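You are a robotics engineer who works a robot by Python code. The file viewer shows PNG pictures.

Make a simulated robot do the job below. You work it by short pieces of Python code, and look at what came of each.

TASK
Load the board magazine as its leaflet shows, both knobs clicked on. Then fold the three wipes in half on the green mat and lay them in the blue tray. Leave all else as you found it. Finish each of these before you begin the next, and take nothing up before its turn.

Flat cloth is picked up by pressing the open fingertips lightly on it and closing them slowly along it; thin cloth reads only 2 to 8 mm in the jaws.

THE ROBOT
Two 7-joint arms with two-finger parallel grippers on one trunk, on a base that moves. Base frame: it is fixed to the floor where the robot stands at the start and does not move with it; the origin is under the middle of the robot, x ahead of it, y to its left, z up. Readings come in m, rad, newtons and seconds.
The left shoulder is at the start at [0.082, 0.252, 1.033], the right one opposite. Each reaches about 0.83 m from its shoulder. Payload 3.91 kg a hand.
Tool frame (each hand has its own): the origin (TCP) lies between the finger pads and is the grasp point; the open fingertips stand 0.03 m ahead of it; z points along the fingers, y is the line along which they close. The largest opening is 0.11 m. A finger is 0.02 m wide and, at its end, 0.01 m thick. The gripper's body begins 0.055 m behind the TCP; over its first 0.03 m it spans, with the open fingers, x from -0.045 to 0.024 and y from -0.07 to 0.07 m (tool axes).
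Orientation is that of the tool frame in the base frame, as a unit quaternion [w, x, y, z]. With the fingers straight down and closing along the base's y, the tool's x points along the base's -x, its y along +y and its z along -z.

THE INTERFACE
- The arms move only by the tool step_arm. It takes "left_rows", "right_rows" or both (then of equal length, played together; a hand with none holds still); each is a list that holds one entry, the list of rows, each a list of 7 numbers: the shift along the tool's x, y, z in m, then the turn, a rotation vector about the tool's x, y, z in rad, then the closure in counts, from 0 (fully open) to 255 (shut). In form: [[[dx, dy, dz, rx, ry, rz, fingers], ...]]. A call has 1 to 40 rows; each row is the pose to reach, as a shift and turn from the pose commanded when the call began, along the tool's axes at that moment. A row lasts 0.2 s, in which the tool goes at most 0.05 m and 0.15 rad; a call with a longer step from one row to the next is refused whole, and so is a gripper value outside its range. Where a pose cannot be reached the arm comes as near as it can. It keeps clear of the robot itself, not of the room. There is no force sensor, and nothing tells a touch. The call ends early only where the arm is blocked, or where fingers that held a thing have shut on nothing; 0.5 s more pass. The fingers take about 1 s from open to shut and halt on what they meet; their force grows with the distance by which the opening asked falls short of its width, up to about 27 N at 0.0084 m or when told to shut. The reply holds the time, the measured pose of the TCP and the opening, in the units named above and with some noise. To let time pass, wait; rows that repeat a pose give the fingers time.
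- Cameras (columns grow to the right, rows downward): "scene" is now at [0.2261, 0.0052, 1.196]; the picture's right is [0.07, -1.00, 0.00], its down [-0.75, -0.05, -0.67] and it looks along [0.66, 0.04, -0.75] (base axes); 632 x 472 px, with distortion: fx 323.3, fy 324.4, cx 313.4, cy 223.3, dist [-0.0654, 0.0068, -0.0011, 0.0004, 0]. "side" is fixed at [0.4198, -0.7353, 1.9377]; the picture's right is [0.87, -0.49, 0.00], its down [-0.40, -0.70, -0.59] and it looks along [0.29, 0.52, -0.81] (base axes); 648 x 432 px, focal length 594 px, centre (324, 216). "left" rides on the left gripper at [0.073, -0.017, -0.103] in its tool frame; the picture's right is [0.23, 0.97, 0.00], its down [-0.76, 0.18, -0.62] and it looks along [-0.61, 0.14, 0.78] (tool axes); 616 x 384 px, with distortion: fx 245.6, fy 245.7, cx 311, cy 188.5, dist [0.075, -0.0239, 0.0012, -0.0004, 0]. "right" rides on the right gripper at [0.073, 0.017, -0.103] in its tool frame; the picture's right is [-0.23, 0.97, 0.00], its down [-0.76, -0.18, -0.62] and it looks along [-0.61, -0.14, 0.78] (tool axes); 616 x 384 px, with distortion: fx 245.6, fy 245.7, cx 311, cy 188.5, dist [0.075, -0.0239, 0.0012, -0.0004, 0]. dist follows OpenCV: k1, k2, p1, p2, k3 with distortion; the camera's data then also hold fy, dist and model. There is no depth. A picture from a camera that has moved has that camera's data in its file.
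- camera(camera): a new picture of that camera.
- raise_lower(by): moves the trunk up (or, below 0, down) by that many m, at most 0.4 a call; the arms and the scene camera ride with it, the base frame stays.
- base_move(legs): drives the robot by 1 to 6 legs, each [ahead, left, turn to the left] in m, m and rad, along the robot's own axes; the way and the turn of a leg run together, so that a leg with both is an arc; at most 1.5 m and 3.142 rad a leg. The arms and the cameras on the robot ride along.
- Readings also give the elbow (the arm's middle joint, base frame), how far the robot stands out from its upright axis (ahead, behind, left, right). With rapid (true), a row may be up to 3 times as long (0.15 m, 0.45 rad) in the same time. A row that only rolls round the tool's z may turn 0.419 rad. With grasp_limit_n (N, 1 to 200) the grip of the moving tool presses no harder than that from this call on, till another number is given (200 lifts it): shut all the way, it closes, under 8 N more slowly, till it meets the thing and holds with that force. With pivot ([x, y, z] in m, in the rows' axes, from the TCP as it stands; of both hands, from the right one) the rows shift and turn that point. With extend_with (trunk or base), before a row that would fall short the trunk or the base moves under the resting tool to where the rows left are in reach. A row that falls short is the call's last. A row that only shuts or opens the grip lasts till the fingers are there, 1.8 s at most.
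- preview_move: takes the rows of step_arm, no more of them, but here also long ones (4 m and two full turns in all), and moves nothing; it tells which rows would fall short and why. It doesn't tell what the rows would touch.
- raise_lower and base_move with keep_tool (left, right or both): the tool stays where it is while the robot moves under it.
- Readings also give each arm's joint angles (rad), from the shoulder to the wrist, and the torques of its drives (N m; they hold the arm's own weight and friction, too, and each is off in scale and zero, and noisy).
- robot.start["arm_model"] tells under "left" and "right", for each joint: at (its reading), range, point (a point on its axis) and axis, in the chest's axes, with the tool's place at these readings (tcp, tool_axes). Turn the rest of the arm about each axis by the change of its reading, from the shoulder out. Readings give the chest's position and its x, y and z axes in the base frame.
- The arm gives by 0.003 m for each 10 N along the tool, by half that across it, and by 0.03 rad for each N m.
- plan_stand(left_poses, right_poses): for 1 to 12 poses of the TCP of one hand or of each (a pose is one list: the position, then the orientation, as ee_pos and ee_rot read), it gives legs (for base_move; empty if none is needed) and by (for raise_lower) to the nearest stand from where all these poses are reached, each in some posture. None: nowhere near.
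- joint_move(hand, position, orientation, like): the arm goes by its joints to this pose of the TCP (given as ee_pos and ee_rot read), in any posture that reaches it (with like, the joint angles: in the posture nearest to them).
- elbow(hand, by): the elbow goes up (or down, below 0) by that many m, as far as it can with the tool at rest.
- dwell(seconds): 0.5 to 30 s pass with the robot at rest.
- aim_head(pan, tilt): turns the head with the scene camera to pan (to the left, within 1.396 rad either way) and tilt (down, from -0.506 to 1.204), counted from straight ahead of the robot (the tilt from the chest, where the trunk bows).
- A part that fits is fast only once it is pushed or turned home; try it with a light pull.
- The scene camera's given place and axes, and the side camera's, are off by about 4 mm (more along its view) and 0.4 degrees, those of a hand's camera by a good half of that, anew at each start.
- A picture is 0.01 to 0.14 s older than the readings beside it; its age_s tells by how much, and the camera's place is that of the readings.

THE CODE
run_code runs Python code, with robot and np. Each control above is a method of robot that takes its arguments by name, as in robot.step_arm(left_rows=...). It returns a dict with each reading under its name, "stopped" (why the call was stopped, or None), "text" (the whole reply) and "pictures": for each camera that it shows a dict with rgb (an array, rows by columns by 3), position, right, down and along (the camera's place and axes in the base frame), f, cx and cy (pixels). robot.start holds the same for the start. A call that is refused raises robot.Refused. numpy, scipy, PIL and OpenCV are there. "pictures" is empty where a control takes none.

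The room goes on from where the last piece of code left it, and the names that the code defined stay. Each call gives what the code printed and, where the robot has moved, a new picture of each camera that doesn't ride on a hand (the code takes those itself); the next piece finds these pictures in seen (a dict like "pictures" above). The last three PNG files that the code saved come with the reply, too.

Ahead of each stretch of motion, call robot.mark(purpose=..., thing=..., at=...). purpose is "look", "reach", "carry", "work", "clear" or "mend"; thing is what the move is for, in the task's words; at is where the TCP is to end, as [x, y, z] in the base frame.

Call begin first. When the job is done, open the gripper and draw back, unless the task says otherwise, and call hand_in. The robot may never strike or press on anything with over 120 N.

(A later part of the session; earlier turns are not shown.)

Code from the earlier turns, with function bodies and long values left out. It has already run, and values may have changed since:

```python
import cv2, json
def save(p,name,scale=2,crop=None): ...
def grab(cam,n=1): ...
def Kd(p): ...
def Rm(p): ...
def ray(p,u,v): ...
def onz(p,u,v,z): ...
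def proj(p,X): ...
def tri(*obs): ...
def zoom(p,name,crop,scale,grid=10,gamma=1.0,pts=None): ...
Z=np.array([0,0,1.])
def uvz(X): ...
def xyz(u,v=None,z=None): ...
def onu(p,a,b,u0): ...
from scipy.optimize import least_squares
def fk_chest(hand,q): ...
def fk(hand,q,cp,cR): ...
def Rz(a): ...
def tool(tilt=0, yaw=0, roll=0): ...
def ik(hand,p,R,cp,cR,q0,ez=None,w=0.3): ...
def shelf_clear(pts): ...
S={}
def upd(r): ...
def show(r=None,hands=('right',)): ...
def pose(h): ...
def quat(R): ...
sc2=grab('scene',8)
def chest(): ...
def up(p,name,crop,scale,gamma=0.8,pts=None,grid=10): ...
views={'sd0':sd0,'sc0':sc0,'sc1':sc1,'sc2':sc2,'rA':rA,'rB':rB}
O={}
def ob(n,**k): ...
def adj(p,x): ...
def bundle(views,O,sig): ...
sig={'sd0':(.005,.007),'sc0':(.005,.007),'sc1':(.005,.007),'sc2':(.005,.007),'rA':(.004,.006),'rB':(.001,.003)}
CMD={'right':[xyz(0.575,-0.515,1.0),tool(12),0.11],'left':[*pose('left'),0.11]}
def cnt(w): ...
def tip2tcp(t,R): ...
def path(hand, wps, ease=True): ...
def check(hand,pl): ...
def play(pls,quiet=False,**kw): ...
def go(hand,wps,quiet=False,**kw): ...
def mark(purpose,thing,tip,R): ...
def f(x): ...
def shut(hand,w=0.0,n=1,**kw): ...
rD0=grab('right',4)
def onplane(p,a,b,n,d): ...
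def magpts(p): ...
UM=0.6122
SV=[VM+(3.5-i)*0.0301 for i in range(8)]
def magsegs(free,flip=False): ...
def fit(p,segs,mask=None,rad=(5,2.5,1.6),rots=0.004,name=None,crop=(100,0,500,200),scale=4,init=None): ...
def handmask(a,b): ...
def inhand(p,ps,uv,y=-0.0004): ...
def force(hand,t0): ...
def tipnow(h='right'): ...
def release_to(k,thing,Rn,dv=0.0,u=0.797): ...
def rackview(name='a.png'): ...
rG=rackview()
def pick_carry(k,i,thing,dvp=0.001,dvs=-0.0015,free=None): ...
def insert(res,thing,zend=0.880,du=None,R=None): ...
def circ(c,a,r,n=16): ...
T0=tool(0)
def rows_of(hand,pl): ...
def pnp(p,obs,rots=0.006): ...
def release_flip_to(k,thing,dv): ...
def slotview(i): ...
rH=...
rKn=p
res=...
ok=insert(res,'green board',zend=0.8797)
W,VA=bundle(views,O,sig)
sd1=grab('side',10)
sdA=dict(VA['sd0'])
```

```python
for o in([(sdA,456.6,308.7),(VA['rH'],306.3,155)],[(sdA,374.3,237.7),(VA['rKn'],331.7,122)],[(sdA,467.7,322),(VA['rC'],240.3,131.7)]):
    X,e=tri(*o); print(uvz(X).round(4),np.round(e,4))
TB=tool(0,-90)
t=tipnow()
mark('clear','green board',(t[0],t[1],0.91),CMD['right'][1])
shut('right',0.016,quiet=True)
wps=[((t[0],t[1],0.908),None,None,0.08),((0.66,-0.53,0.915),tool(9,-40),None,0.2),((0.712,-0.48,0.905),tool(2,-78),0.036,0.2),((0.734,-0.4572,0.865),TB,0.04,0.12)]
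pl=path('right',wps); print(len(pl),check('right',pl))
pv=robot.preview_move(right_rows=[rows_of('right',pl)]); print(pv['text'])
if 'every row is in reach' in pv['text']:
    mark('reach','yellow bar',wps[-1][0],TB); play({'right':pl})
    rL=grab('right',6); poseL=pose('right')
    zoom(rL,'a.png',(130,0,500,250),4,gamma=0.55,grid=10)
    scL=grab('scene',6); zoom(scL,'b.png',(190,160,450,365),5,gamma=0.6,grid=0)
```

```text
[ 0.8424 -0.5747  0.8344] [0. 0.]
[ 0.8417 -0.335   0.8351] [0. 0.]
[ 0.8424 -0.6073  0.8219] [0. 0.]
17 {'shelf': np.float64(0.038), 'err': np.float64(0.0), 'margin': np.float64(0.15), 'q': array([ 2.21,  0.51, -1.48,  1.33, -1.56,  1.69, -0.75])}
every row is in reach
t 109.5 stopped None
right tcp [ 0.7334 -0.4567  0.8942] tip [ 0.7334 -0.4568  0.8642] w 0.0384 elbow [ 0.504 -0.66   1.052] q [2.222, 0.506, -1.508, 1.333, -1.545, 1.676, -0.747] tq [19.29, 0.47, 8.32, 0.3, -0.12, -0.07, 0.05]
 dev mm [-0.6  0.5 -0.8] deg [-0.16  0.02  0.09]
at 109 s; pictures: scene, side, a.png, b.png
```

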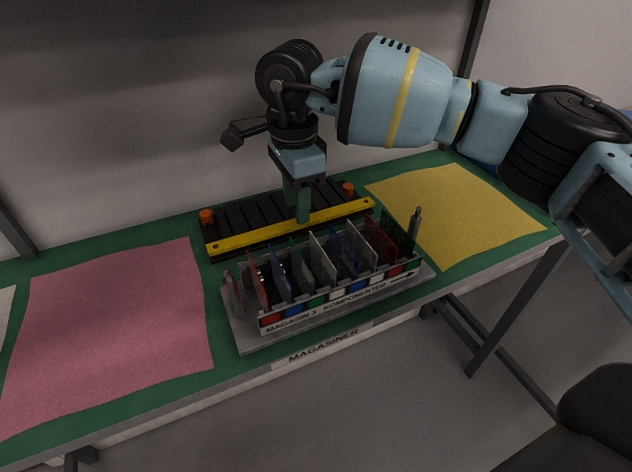

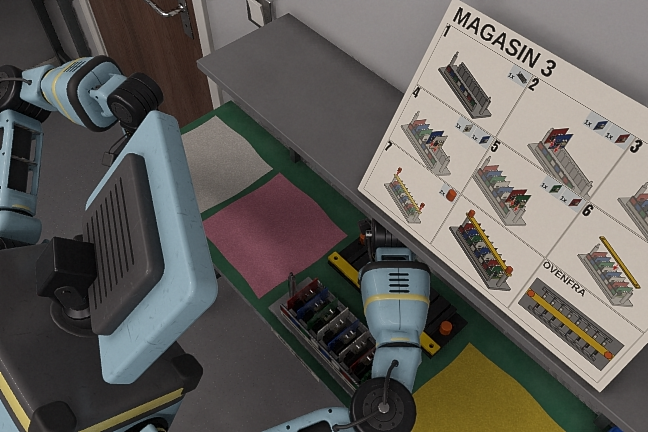

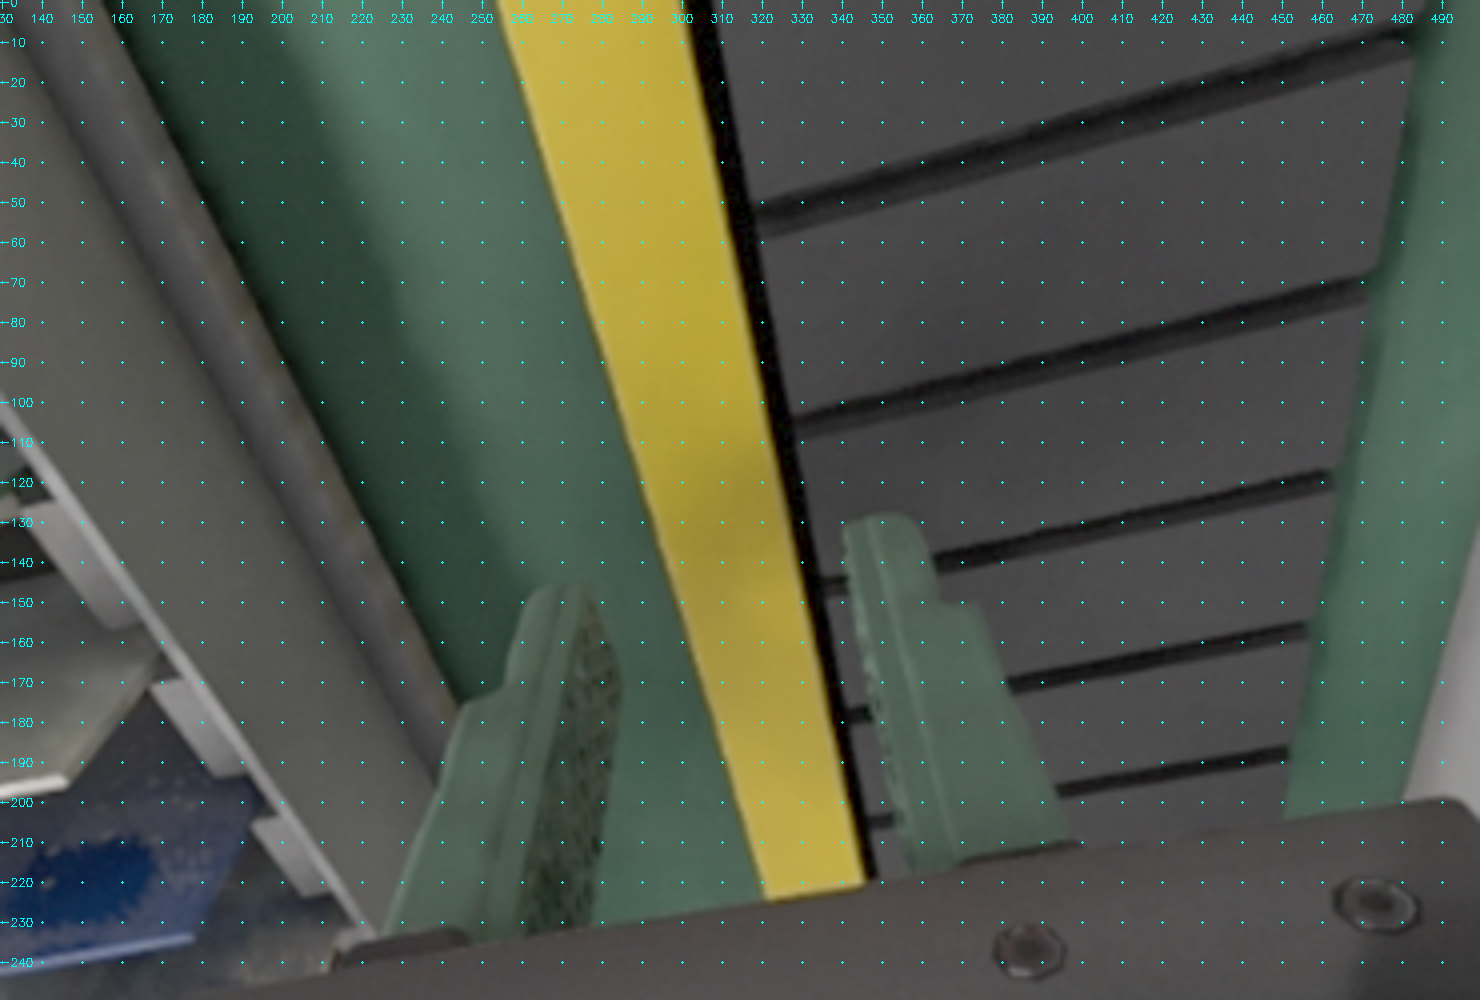

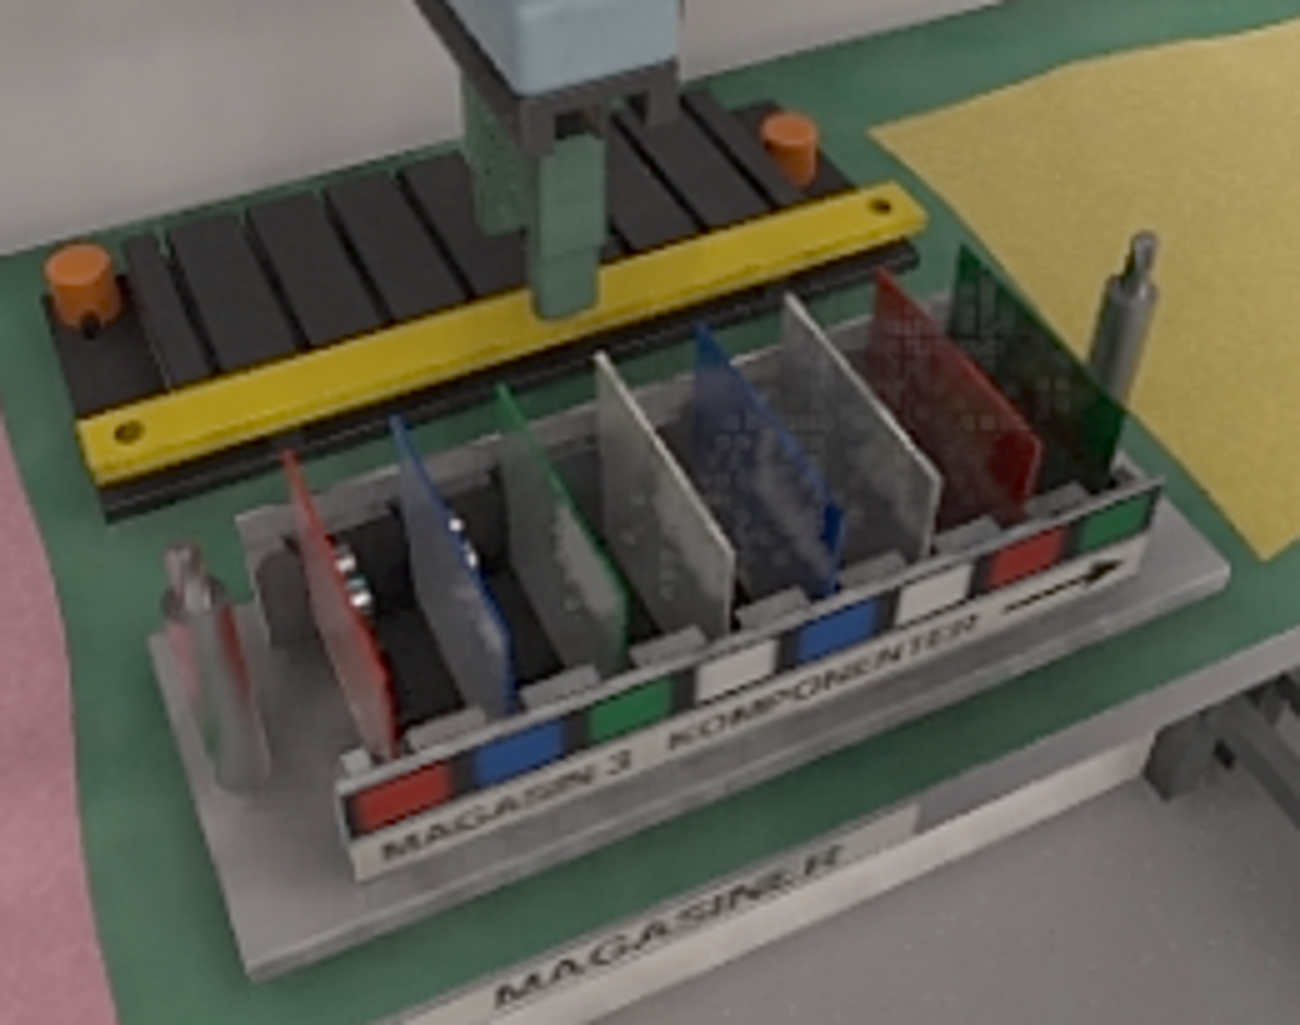

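```python
RS=[-.3495-.0301*k for k in range(8)]
segs=[('edge',(.7276,-.385,.8415),(.7276,-.53,.8415),14),('edge',(.7496,-.385,.8415),(.7496,-.53,.8415),14),('edge',(.842,-.39,.835),(.842,-.52,.835),10)]
for k in range(2,7): segs.append(('dark',(.80,RS[k],.835),(.835,RS[k],.835),4))
segs+=[('edge',(.6592,-.42,.872),(.6592,-.5,.872),6)]
mL=fit(rL,segs,lambda a,b:(338<a<400 and b>125) or b>245-0.14*(a-150)-5,rad=(4,2.5,1.6),name='a.png',crop=(130,0,500,250),scale=3,init=(-.005,-.004,0))
for t in((.7386,-.3175,.8415),(.7386,-.4557,.8415),(.7386,-.594,.8415),(.76,-.4557,.835)): print((mL(t)*1000).round(1))
for uv in((257.5,10),(300.7,5),(286,105),(323.5,105),(319.5,218),(345,218)): print((uvz(onz(rL,*uv,.8415))*1000).round(1))
```

```text
n 37 in 37 rms 0.17 rot [-0.04 -0.25 -0.06]
[ 732.3 -324.6  841.1]
[ 732.5 -462.8  841. ]
[ 732.6 -601.1  840.9]
[ 753.9 -462.7  834.4]
[ 721.7 -386.8  841.5]
[ 743.5 -389.7  841.5]
[ 721.8 -435.5  841.5]
[ 745.  -440.9  841.5]
[ 721.6 -540.3  841.5]
[ 743.9 -545.5  841.5]
at 109 s; pictures: a.png
```

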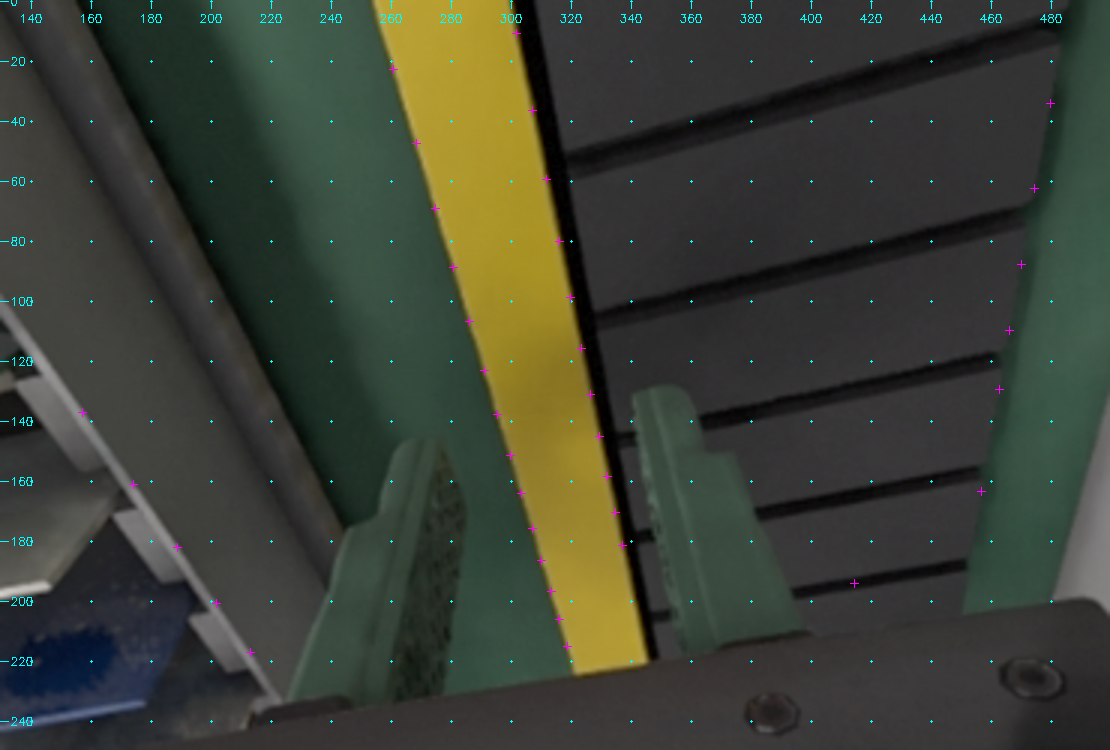

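```python
for k,uv in((2,(400,31.7)),(3,(400,87.3)),(4,(400,133.3)),(5,(400,167.5)),(6,(410,194.7))):
    X=uvz(onz(rL,*uv,.8345)); print(k,(X*1000).round(1),round((X[1]-RS[k])*1000,1))
# grooves in the standard frame
for nm,uv in(('rH',(387,80)),('rH',(345.5,80)),('rH',(426,80))): print((uvz(onz(VA[nm],*uv,.835))*1000).round(1))
# magazine boards seen in this picture
for uv in((146,195),(177.5,234)): print((uvz(onz(rL,*uv,.897))*1000).round(1))
```

```text
2 [ 793.6 -413.9  834.5] -4.2
3 [ 793.8 -443.9  834.5] -4.1
4 [ 793.9 -476.1  834.5] -6.2
5 [ 793.9 -506.1  834.5] -6.1
6 [ 801.9 -536.8  834.5] -6.7
[ 791.5 -497.4  835. ]
[ 783.8 -528.7  835. ]
[ 798.8 -468.3  835. ]
[ 647.1 -446.8  897. ]
[ 645.8 -478.1  897. ]
at 109 s; pictures: none, as the robot has not moved
```

```python
tq0=np.array(S['right_joint torques'])
mark('reach','yellow bar',(0.7332,-0.4586,0.8368),TB)
r=go('right',[((0.7332,-0.4586,0.845),None,0.034,0.06),((0.7332,-0.4586,0.8368),None,None,0.03)]); print(force('right',tq0))
r=shut('right'); print(force('right',tq0))
poseBar=pose('right')
if 0.017<S['right_grip_width']<0.024:
    mark('carry','yellow bar',(0.7332,-0.4586,0.86),TB)
    r=go('right',[((0.7332,-0.4586,0.842),None,None,0.03),((0.7332,-0.4586,0.862),None,None,0.06)])
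scM=grab('scene',6); zoom(scM,'b.png',(190,160,400,290),6,gamma=0.6,grid=10)
rM=grab('right',4); zoom(rM,'a.png',(200,0,420,250),3,gamma=0.55,grid=0)
```

```text
t 110.6 stopped None
right tcp [ 0.7326 -0.4586  0.8724] tip [ 0.733  -0.4587  0.8424] w 0.0343 elbow [ 0.503 -0.664  1.041] q [2.185, 0.518, -1.517, 1.354, -1.574, 1.634, -0.744] tq [13.36, -0.44, 4.75, 0.47, 0.01, -0.52, 0.14]
 dev mm [-0.6 -0.   5.6] deg [-0.07 -0.64  0.09]
[-1.1 -1.7 11.7]
t 111.4 stopped None
right tcp [ 0.7342 -0.4583  0.8724] tip [ 0.7346 -0.4582  0.8424] w 0.0212 elbow [ 0.503 -0.665  1.041] q [2.185, 0.52, -1.515, 1.354, -1.576, 1.627, -0.744] tq [12.64, -0.06, 4.47, 1.17, 0.61, 0.25, 0.1]
 dev mm [1.  0.3 5.6] deg [ 0.14 -0.91  0.09]
[ 3.4 -0.7 11.2]
t 112.4 stopped None
right tcp [ 0.7325 -0.4587  0.891 ] tip [ 0.7326 -0.4587  0.861 ] w 0.0212 elbow [ 0.503 -0.663  1.05 ] q [2.213, 0.515, -1.501, 1.342, -1.55, 1.669, -0.747] tq [19.27, -0.3, 8.59, -0.35, -0.03, 0.08, 0.03]
 dev mm [-0.7 -0.1 -1. ] deg [ 0.07 -0.09  0.09]
at 112 s; pictures: scene, side, b.png, a.png
```

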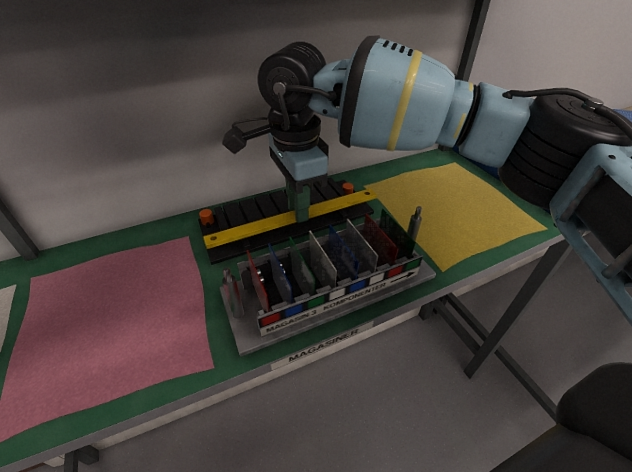

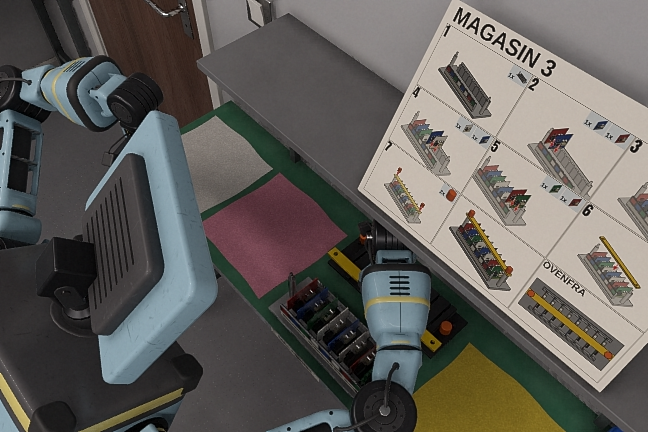

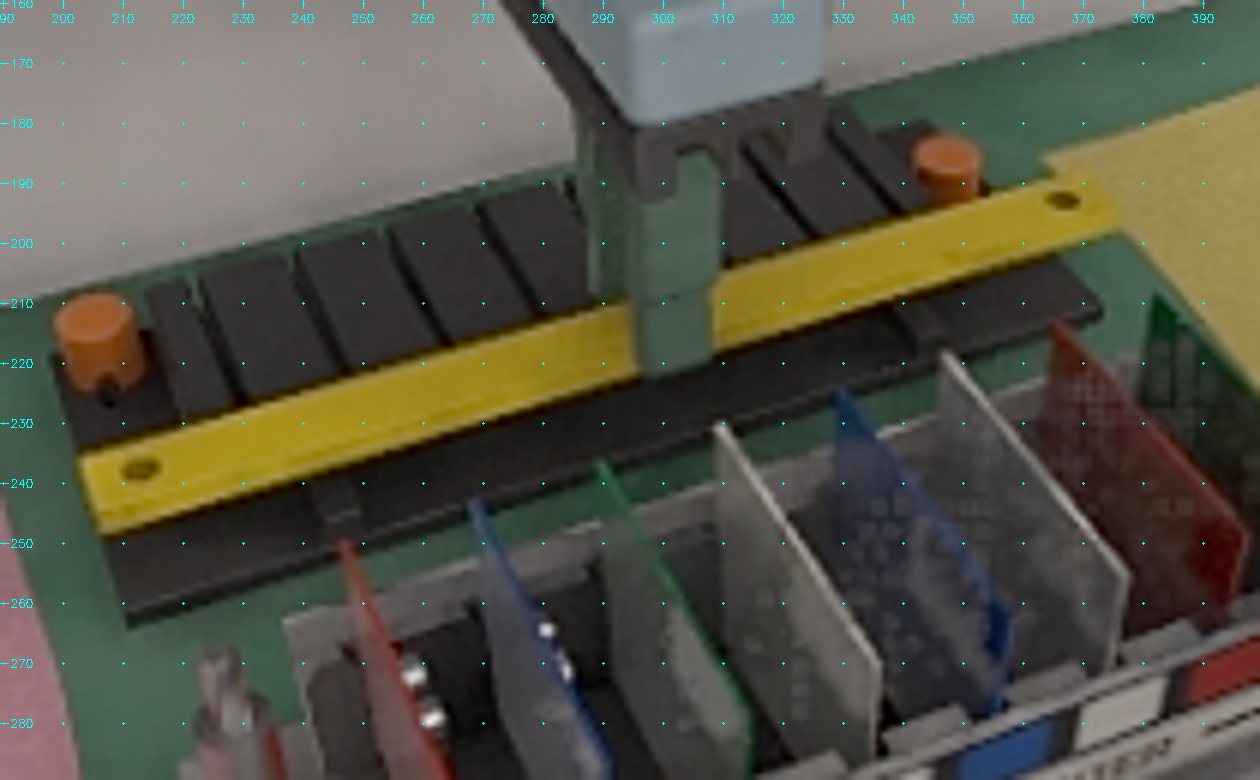

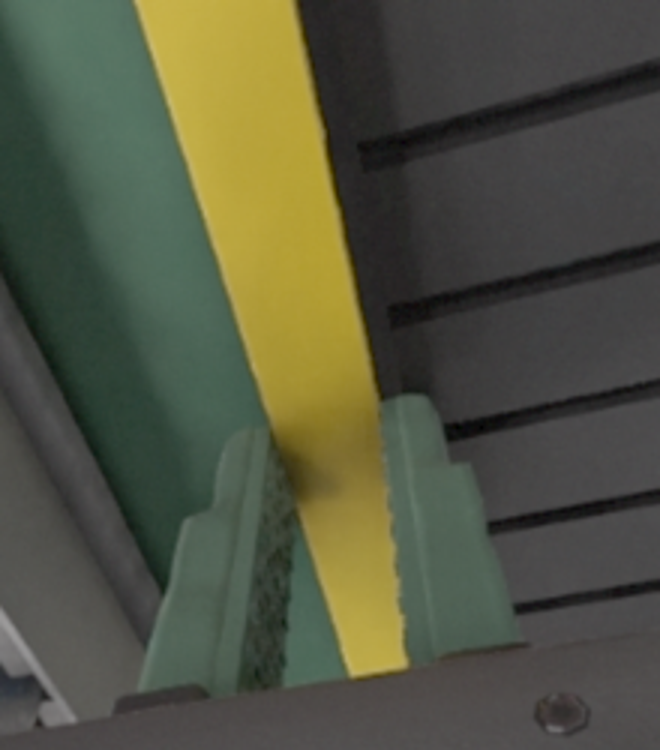

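```python
TB2=tool(0,-90.25)
wps=[((0.722,-0.4588,0.895),None,None,0.12),((0.685,-0.4595,0.918),None,None,0.12),((0.64,-0.460,0.932),TB2,None,0.12),((0.6085,-0.4603,0.932),None,None,0.07)]
pl=path('right',wps); print(len(pl),check('right',pl))
mark('carry','yellow bar',wps[-1][0],TB2)
r=play({'right':pl})
scN=grab('scene',10); sdN=grab('side',10); rN=grab('right',6); poseN=pose('right'); lN=grab('left',4)
zoom(scN,'a.png',(195,235,285,325),10,gamma=0.6,grid=5)
zoom(scN,'b.png',(370,170,460,260),10,gamma=0.6,grid=5)
zoom(rN,'c.png',(130,0,500,250),4,gamma=0.6,grid=10)
```

```text
9 {'shelf': np.float64(0.018), 'err': np.float64(0.0), 'margin': np.float64(0.11), 'q': array([ 2.19,  0.7 , -1.24,  1.86, -1.44,  1.9 , -0.38])}
t 114.6 stopped None
right tcp [ 0.6082 -0.4613  0.9616] tip [ 0.6082 -0.4612  0.9316] w 0.0212 elbow [ 0.463 -0.725  1.081] q [2.327, 0.728, -1.415, 1.864, -1.372, 1.784, -0.4] tq [15.04, -0.67, 8.57, -1.32, 0.03, 0.11, 0.03]
 dev mm [-0.3 -1.  -0.4] deg [ 0.16 -0.02 -0.14]
at 115 s; pictures: scene, side, a.png, b.png, c.png
```

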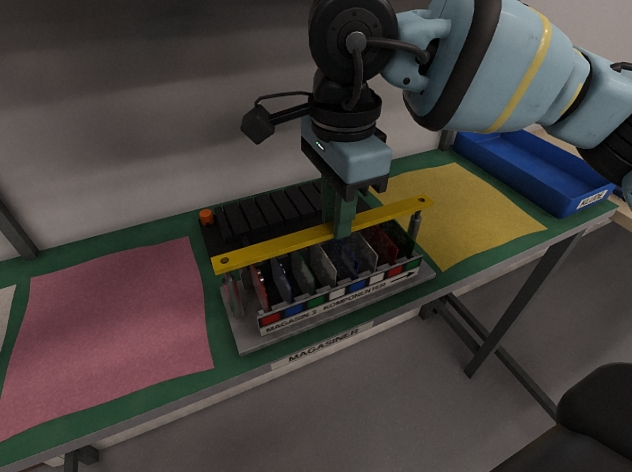

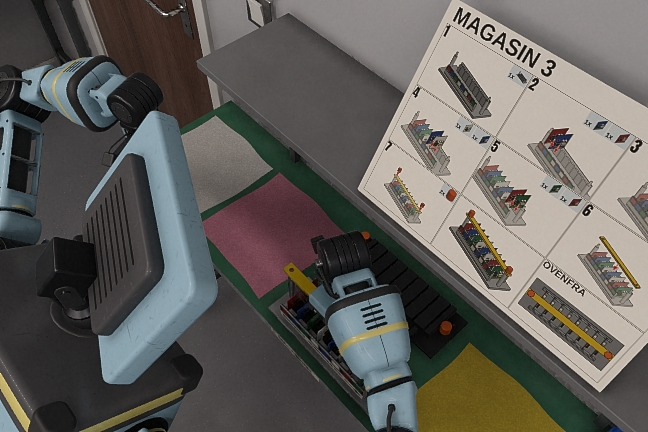

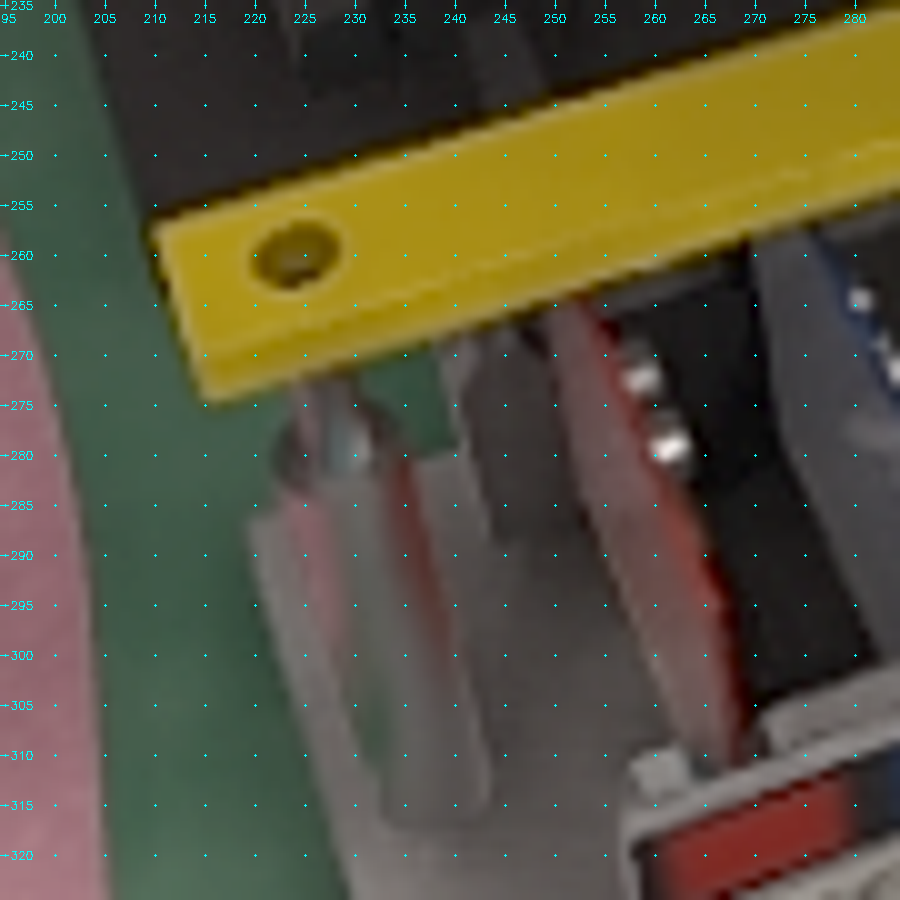

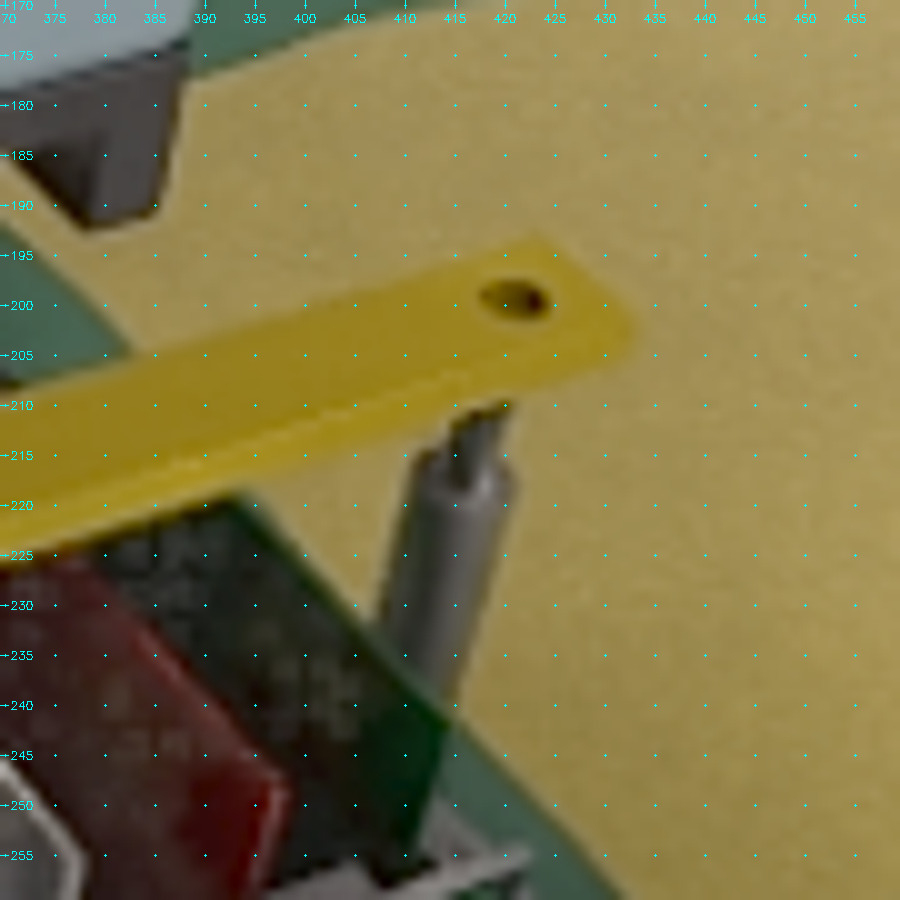

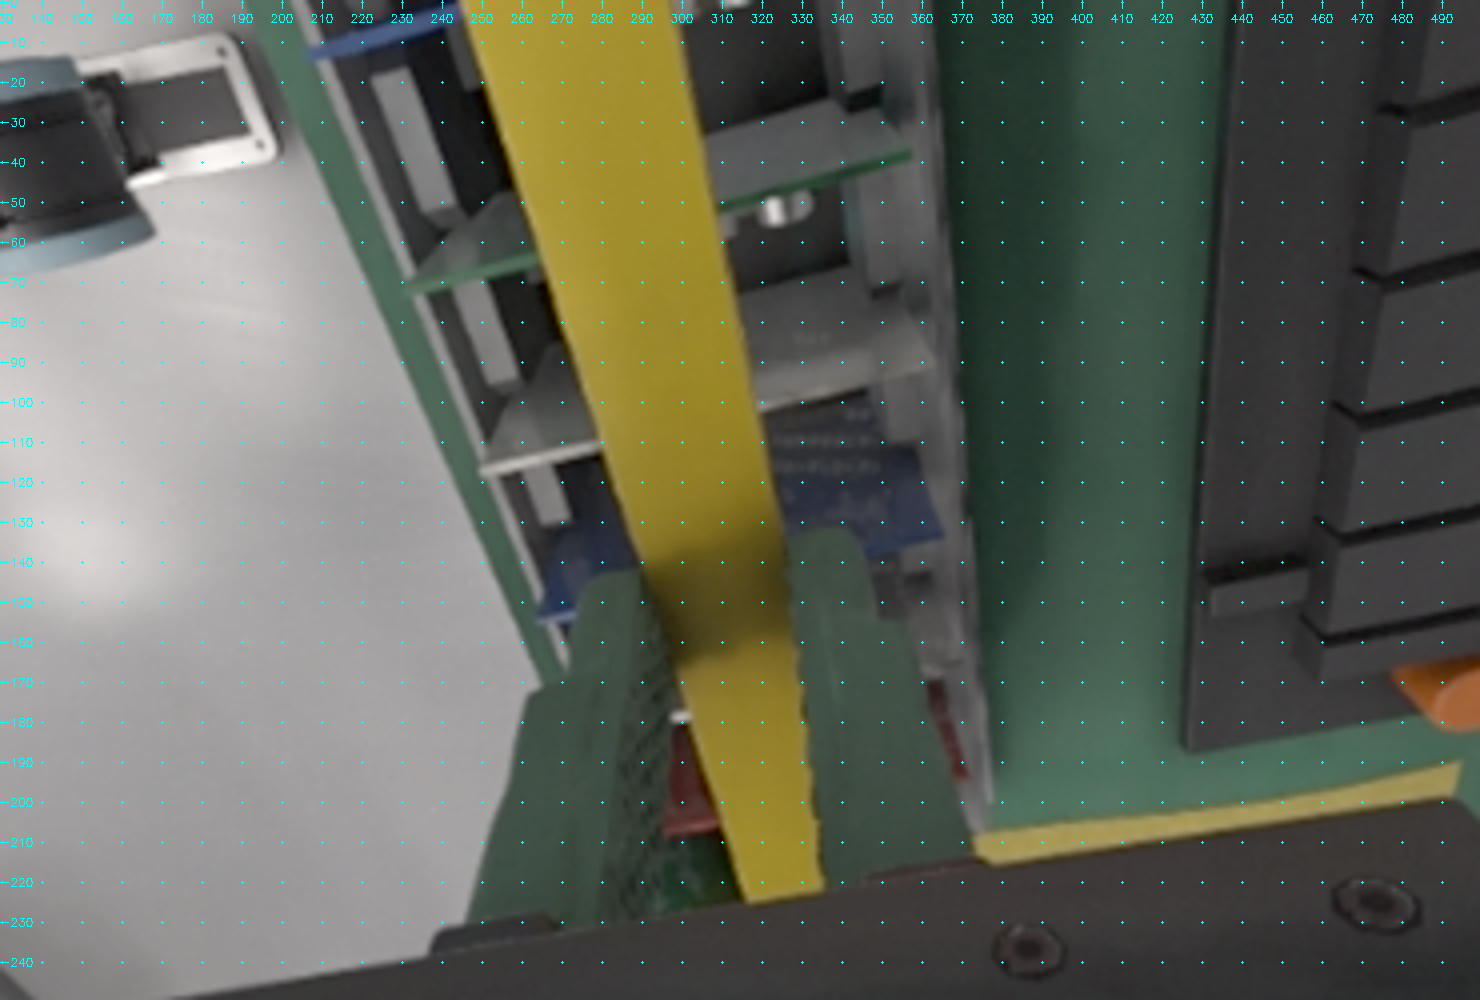

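```python
def reg_scene(p,static=None):
    # pose of a new head picture, from static features of the bundle-adjusted one
    ref=VA['sc2']; g0=cv2.cvtColor(sc2['rgb'],cv2.COLOR_RGB2GRAY); g1=cv2.cvtColor(p['rgb'],cv2.COLOR_RGB2GRAY)
    P=[W[n] for n in('magFL','magFR','pinkFR','pinkBR','yelFL')]+[xyz(UM-.047,SV[i]-.011,.856) for i in range(7)]+[xyz(.531,-.365,.815),xyz(.531,-.5,.815)]
    a=proj(ref,P).astype(np.float32)
    b,s,e=cv2.calcOpticalFlowPyrLK(g0,g1,a.reshape(-1,1,2),None,winSize=(11,11),maxLevel=1); b=b[:,0]
    ok=(s[:,0]==1)&(np.linalg.norm(b-a-np.median(b-a,0),axis=1)<0.7)
    f=lambda x:np.r_[(proj(adj(ref,x),np.array(P)[ok])-b[ok]).ravel()/0.2,x[:3]/0.001,x[3:]/0.001]
    x=least_squares(f,np.zeros(6),x_scale=0.001).x
    print('shift',np.median(b-a,0).round(2),ok.sum())
    q=adj(ref,x); q['rgb']=p['rgb']; return q
def centroid(p,c,r=5,dark=True):
    a=p['rgb'].astype(float)[...,:2].mean(2); x0,y0=int(round(c[0])),int(round(c[1]))
    w=a[y0-r:y0+r+1,x0-r:x0+r+1]; yy,xx=np.mgrid[y0-r:y0+r+1,x0-r:x0+r+1]
    k=np.clip(np.median(w)*0.9-w,0,np.median(w)*0.25); return (k*xx).sum()/k.sum(),(k*yy).sum()/k.sum()
sN=reg_scene(scN); sdA['rgb']=sdN['rgb']
hl=centroid(scN,(224,260),5); hr=centroid(scN,(421,199.5),4); hs=centroid(sdN,(291.5,269),3); print(hl,hr,hs)
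X,e=tri((sN,*hl),(sdA,*hs)); print('tri L',(uvz(X)*1000).round(1),e)
for z in(.929,.9307,.932):
    print(z,(uvz(onz(sN,*hl,z))*1000).round(1),(uvz(onz(sN,*hr,z))*1000).round(1))
print('pins',[(uvz(W[n])*1000).round(1) for n in('pinL','shL','pinR','shR')])
print('pins by head',[(uvz(onz(VA['sc2'],*O[n]['sc2'],W[n][2]))*1000).round(1) for n in('pinL','shL','pinR','shR')])
pN,RN=poseN
for uv in((230.5,72),(357.5,38),(249.5,117.3),(363.5,90),(263.5,155.5),(365.5,133.5),(295.5,207.5),(372,193.5),(206.5,13.5)): print('board',(uvz(onz(rN,*uv,.8965))*1000).round(1))
for uv in((248.7,10),(298.5,10),(279.5,110),(319.5,110),(315,218)): print('bar',(uvz(onz(rN,*uv,.9307))*1000).round(1))
zoom(sdA,'a.png',(270,250,320,300),12,gamma=0.6,grid=5,pts=proj(sdA,[W['pinL'],W['pinL']+Z*.0142,W['shL']]))
```

```text
shift [-0.01 -0.28] 12
(np.float64(224.1560451768191), np.float64(260.0863543788187)) (np.float64(421.22325040888353), np.float64(199.53778944650085)) (np.float64(291.11568153013013), np.float64(269.43253831086525))
tri L [ 614.9 -319.6  931.3] [0.0002564262402940986, 0.0002564262402940715]
0.929 [ 616.9 -319.8  929. ] [ 613.7 -598.2  929. ]
0.9307 [ 615.2 -319.8  930.7] [ 612.1 -596.4  930.7]
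0.932 [ 613.9 -319.7  932. ] [ 610.8 -595.   932. ]
pins [array([ 613.2, -319.2,  916.5]), array([ 613.5, -318.3,  898.4]), array([ 612.2, -595.1,  916.5]), array([ 611.4, -594.5,  899.1])]
pins by head [array([ 612. , -319.4,  916.5]), array([ 613.9, -318.4,  898.4]), array([ 612.5, -595.1,  916.5]), array([ 611.8, -594. ,  899.1])]
board [ 566.7 -416.1  896.5]
board [ 646.6 -416.6  896.5]
board [ 566.7 -446.   896.5]
board [ 647.2 -446.4  896.5]
board [ 565.2 -477.6  896.5]
board [ 645.5 -477.7  896.5]
board [ 574.6 -537.4  896.5]
board [ 645.3 -536.9  896.5]
board [ 567.  -386.3  896.5]
bar [ 597.4 -389.7  930.7]
bar [ 618.5 -394.7  930.7]
bar [ 596.5 -434.4  930.7]
bar [ 618.1 -439.6  930.7]
bar [ 596.6 -521.5  930.7]
at 115 s; pictures: a.png
```

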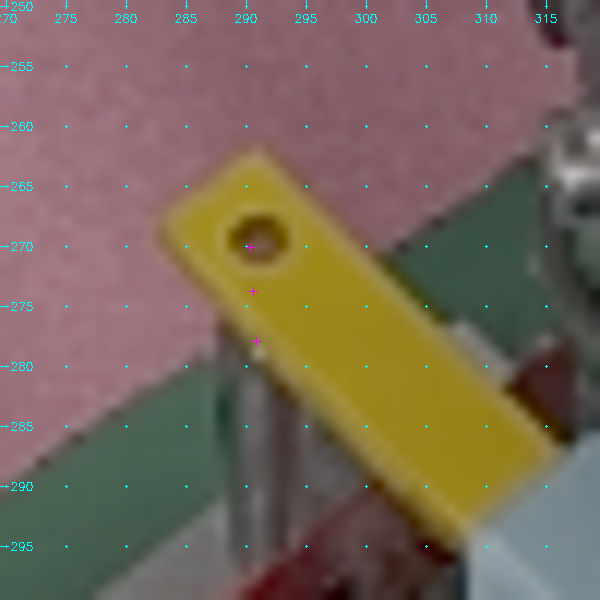

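```python
TB3=tool(0,-89.95); ub,vb=0.6076,-0.4597
tq0=np.array(S['right_joint torques'])
mark('carry','yellow bar',(ub,vb,0.9075),TB3)
r=go('right',[((ub,vb,0.929),TB3,None,0.015),((ub,vb,0.916),None,None,0.015)]); print(force('right',tq0))
d=uvz(pose('right')[0]-CMD['right'][0])
if abs(d[2])<0.0012:
    r=go('right',[((ub,vb,0.9075),None,None,0.02)]); print(force('right',tq0))
scO=grab('scene',6)
zoom(scO,'a.png',(195,175,455,335),6,gamma=0.6,grid=0)
```

```text
t 116.2 stopped None
right tcp [ 0.6075 -0.4596  0.9457] tip [ 0.6074 -0.4595  0.9157] w 0.0212 elbow [ 0.464 -0.726  1.073] q [2.299, 0.731, -1.426, 1.883, -1.396, 1.759, -0.401] tq [14.79, -0.05, 8.36, -0.67, -0.16, -0.09, 0.03]
 dev mm [-0.1  0.1 -0.3] deg [ 0.18  0.14 -0.12]
[0.9 0.9 0.3]
t 117.1 stopped None
right tcp [ 0.6075 -0.4596  0.9375] tip [ 0.6074 -0.4595  0.9075] w 0.0212 elbow [ 0.463 -0.726  1.068] q [2.283, 0.735, -1.433, 1.89, -1.412, 1.747, -0.4] tq [14.68, 0.01, 8.05, -0.56, -0.05, -0.09, 0.03]
 dev mm [-0.1  0.1  0. ] deg [0.09 0.07 0.04]
[1.3 1.1 0.7]
at 117 s; pictures: scene, side, a.png
```

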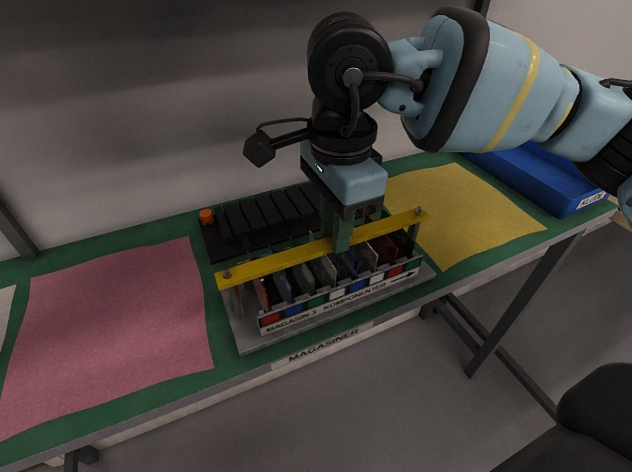

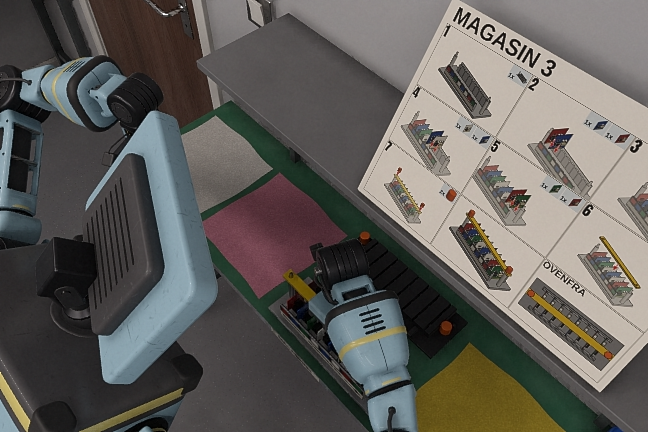

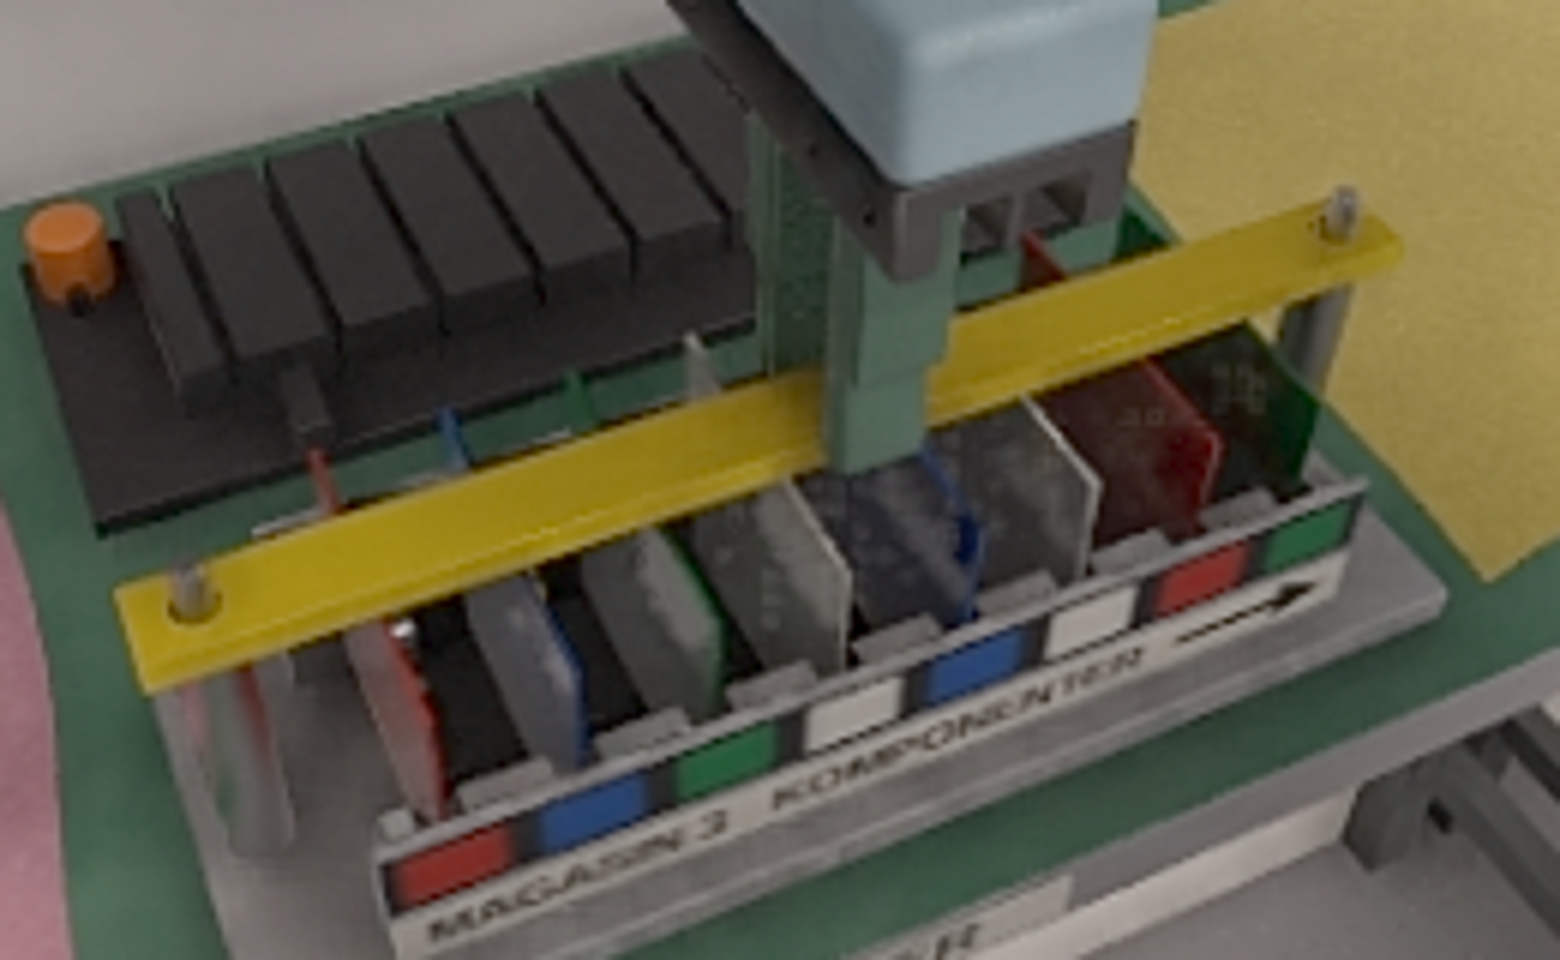

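```python
t=tipnow()
mark('clear','yellow bar',(t[0],t[1],0.925),TB3)
shut('right',0.036,quiet=True)
wps=[((t[0],t[1],0.924),None,None,0.07),((0.67,-0.50,0.922),tool(4,-60),None,0.2),((0.775,-0.578,0.885),tool(1,-6),None,0.2),((0.7885,-0.5858,0.865),T0,None,0.08)]
pl=path('right',wps); print(len(pl),check('right',pl))
pv=robot.preview_move(right_rows=[rows_of('right',pl)]); print(pv['text'])
if 'every row is in reach' in pv['text']:
    mark('reach','right knob',wps[-1][0],T0); play({'right':pl})
    rP=grab('right',6); poseP=pose('right')
    zoom(rP,'a.png',(240,60,380,200),8,gamma=0.55,grid=10,pts=proj(rP,circ(W['knobR'],Z,0.011,12)))
    scP=grab('scene',6); zoom(scP,'b.png',(195,175,455,335),5,gamma=0.6,grid=0)
```

```text
17 {'shelf': np.float64(0.026), 'err': np.float64(0.0), 'margin': np.float64(0.18), 'q': array([ 2.29,  0.56, -1.66,  0.97, -1.47,  1.62, -2.74])}
every row is in reach
t 121.5 stopped None
right tcp [ 0.7883 -0.5859  0.8947] tip [ 0.7883 -0.5858  0.8647] w 0.0361 elbow [ 0.496 -0.679  1.048] q [2.208, 0.565, -1.471, 0.976, -1.607, 1.691, -2.738] tq [19.97, -0.44, 6.57, 0.51, -0.14, 0.08, 0.05]
 dev mm [-0.2 -0.1 -0.3] deg [ 0.22 -0.14  0.01]
at 121 s; pictures: scene, side, a.png, b.png
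```

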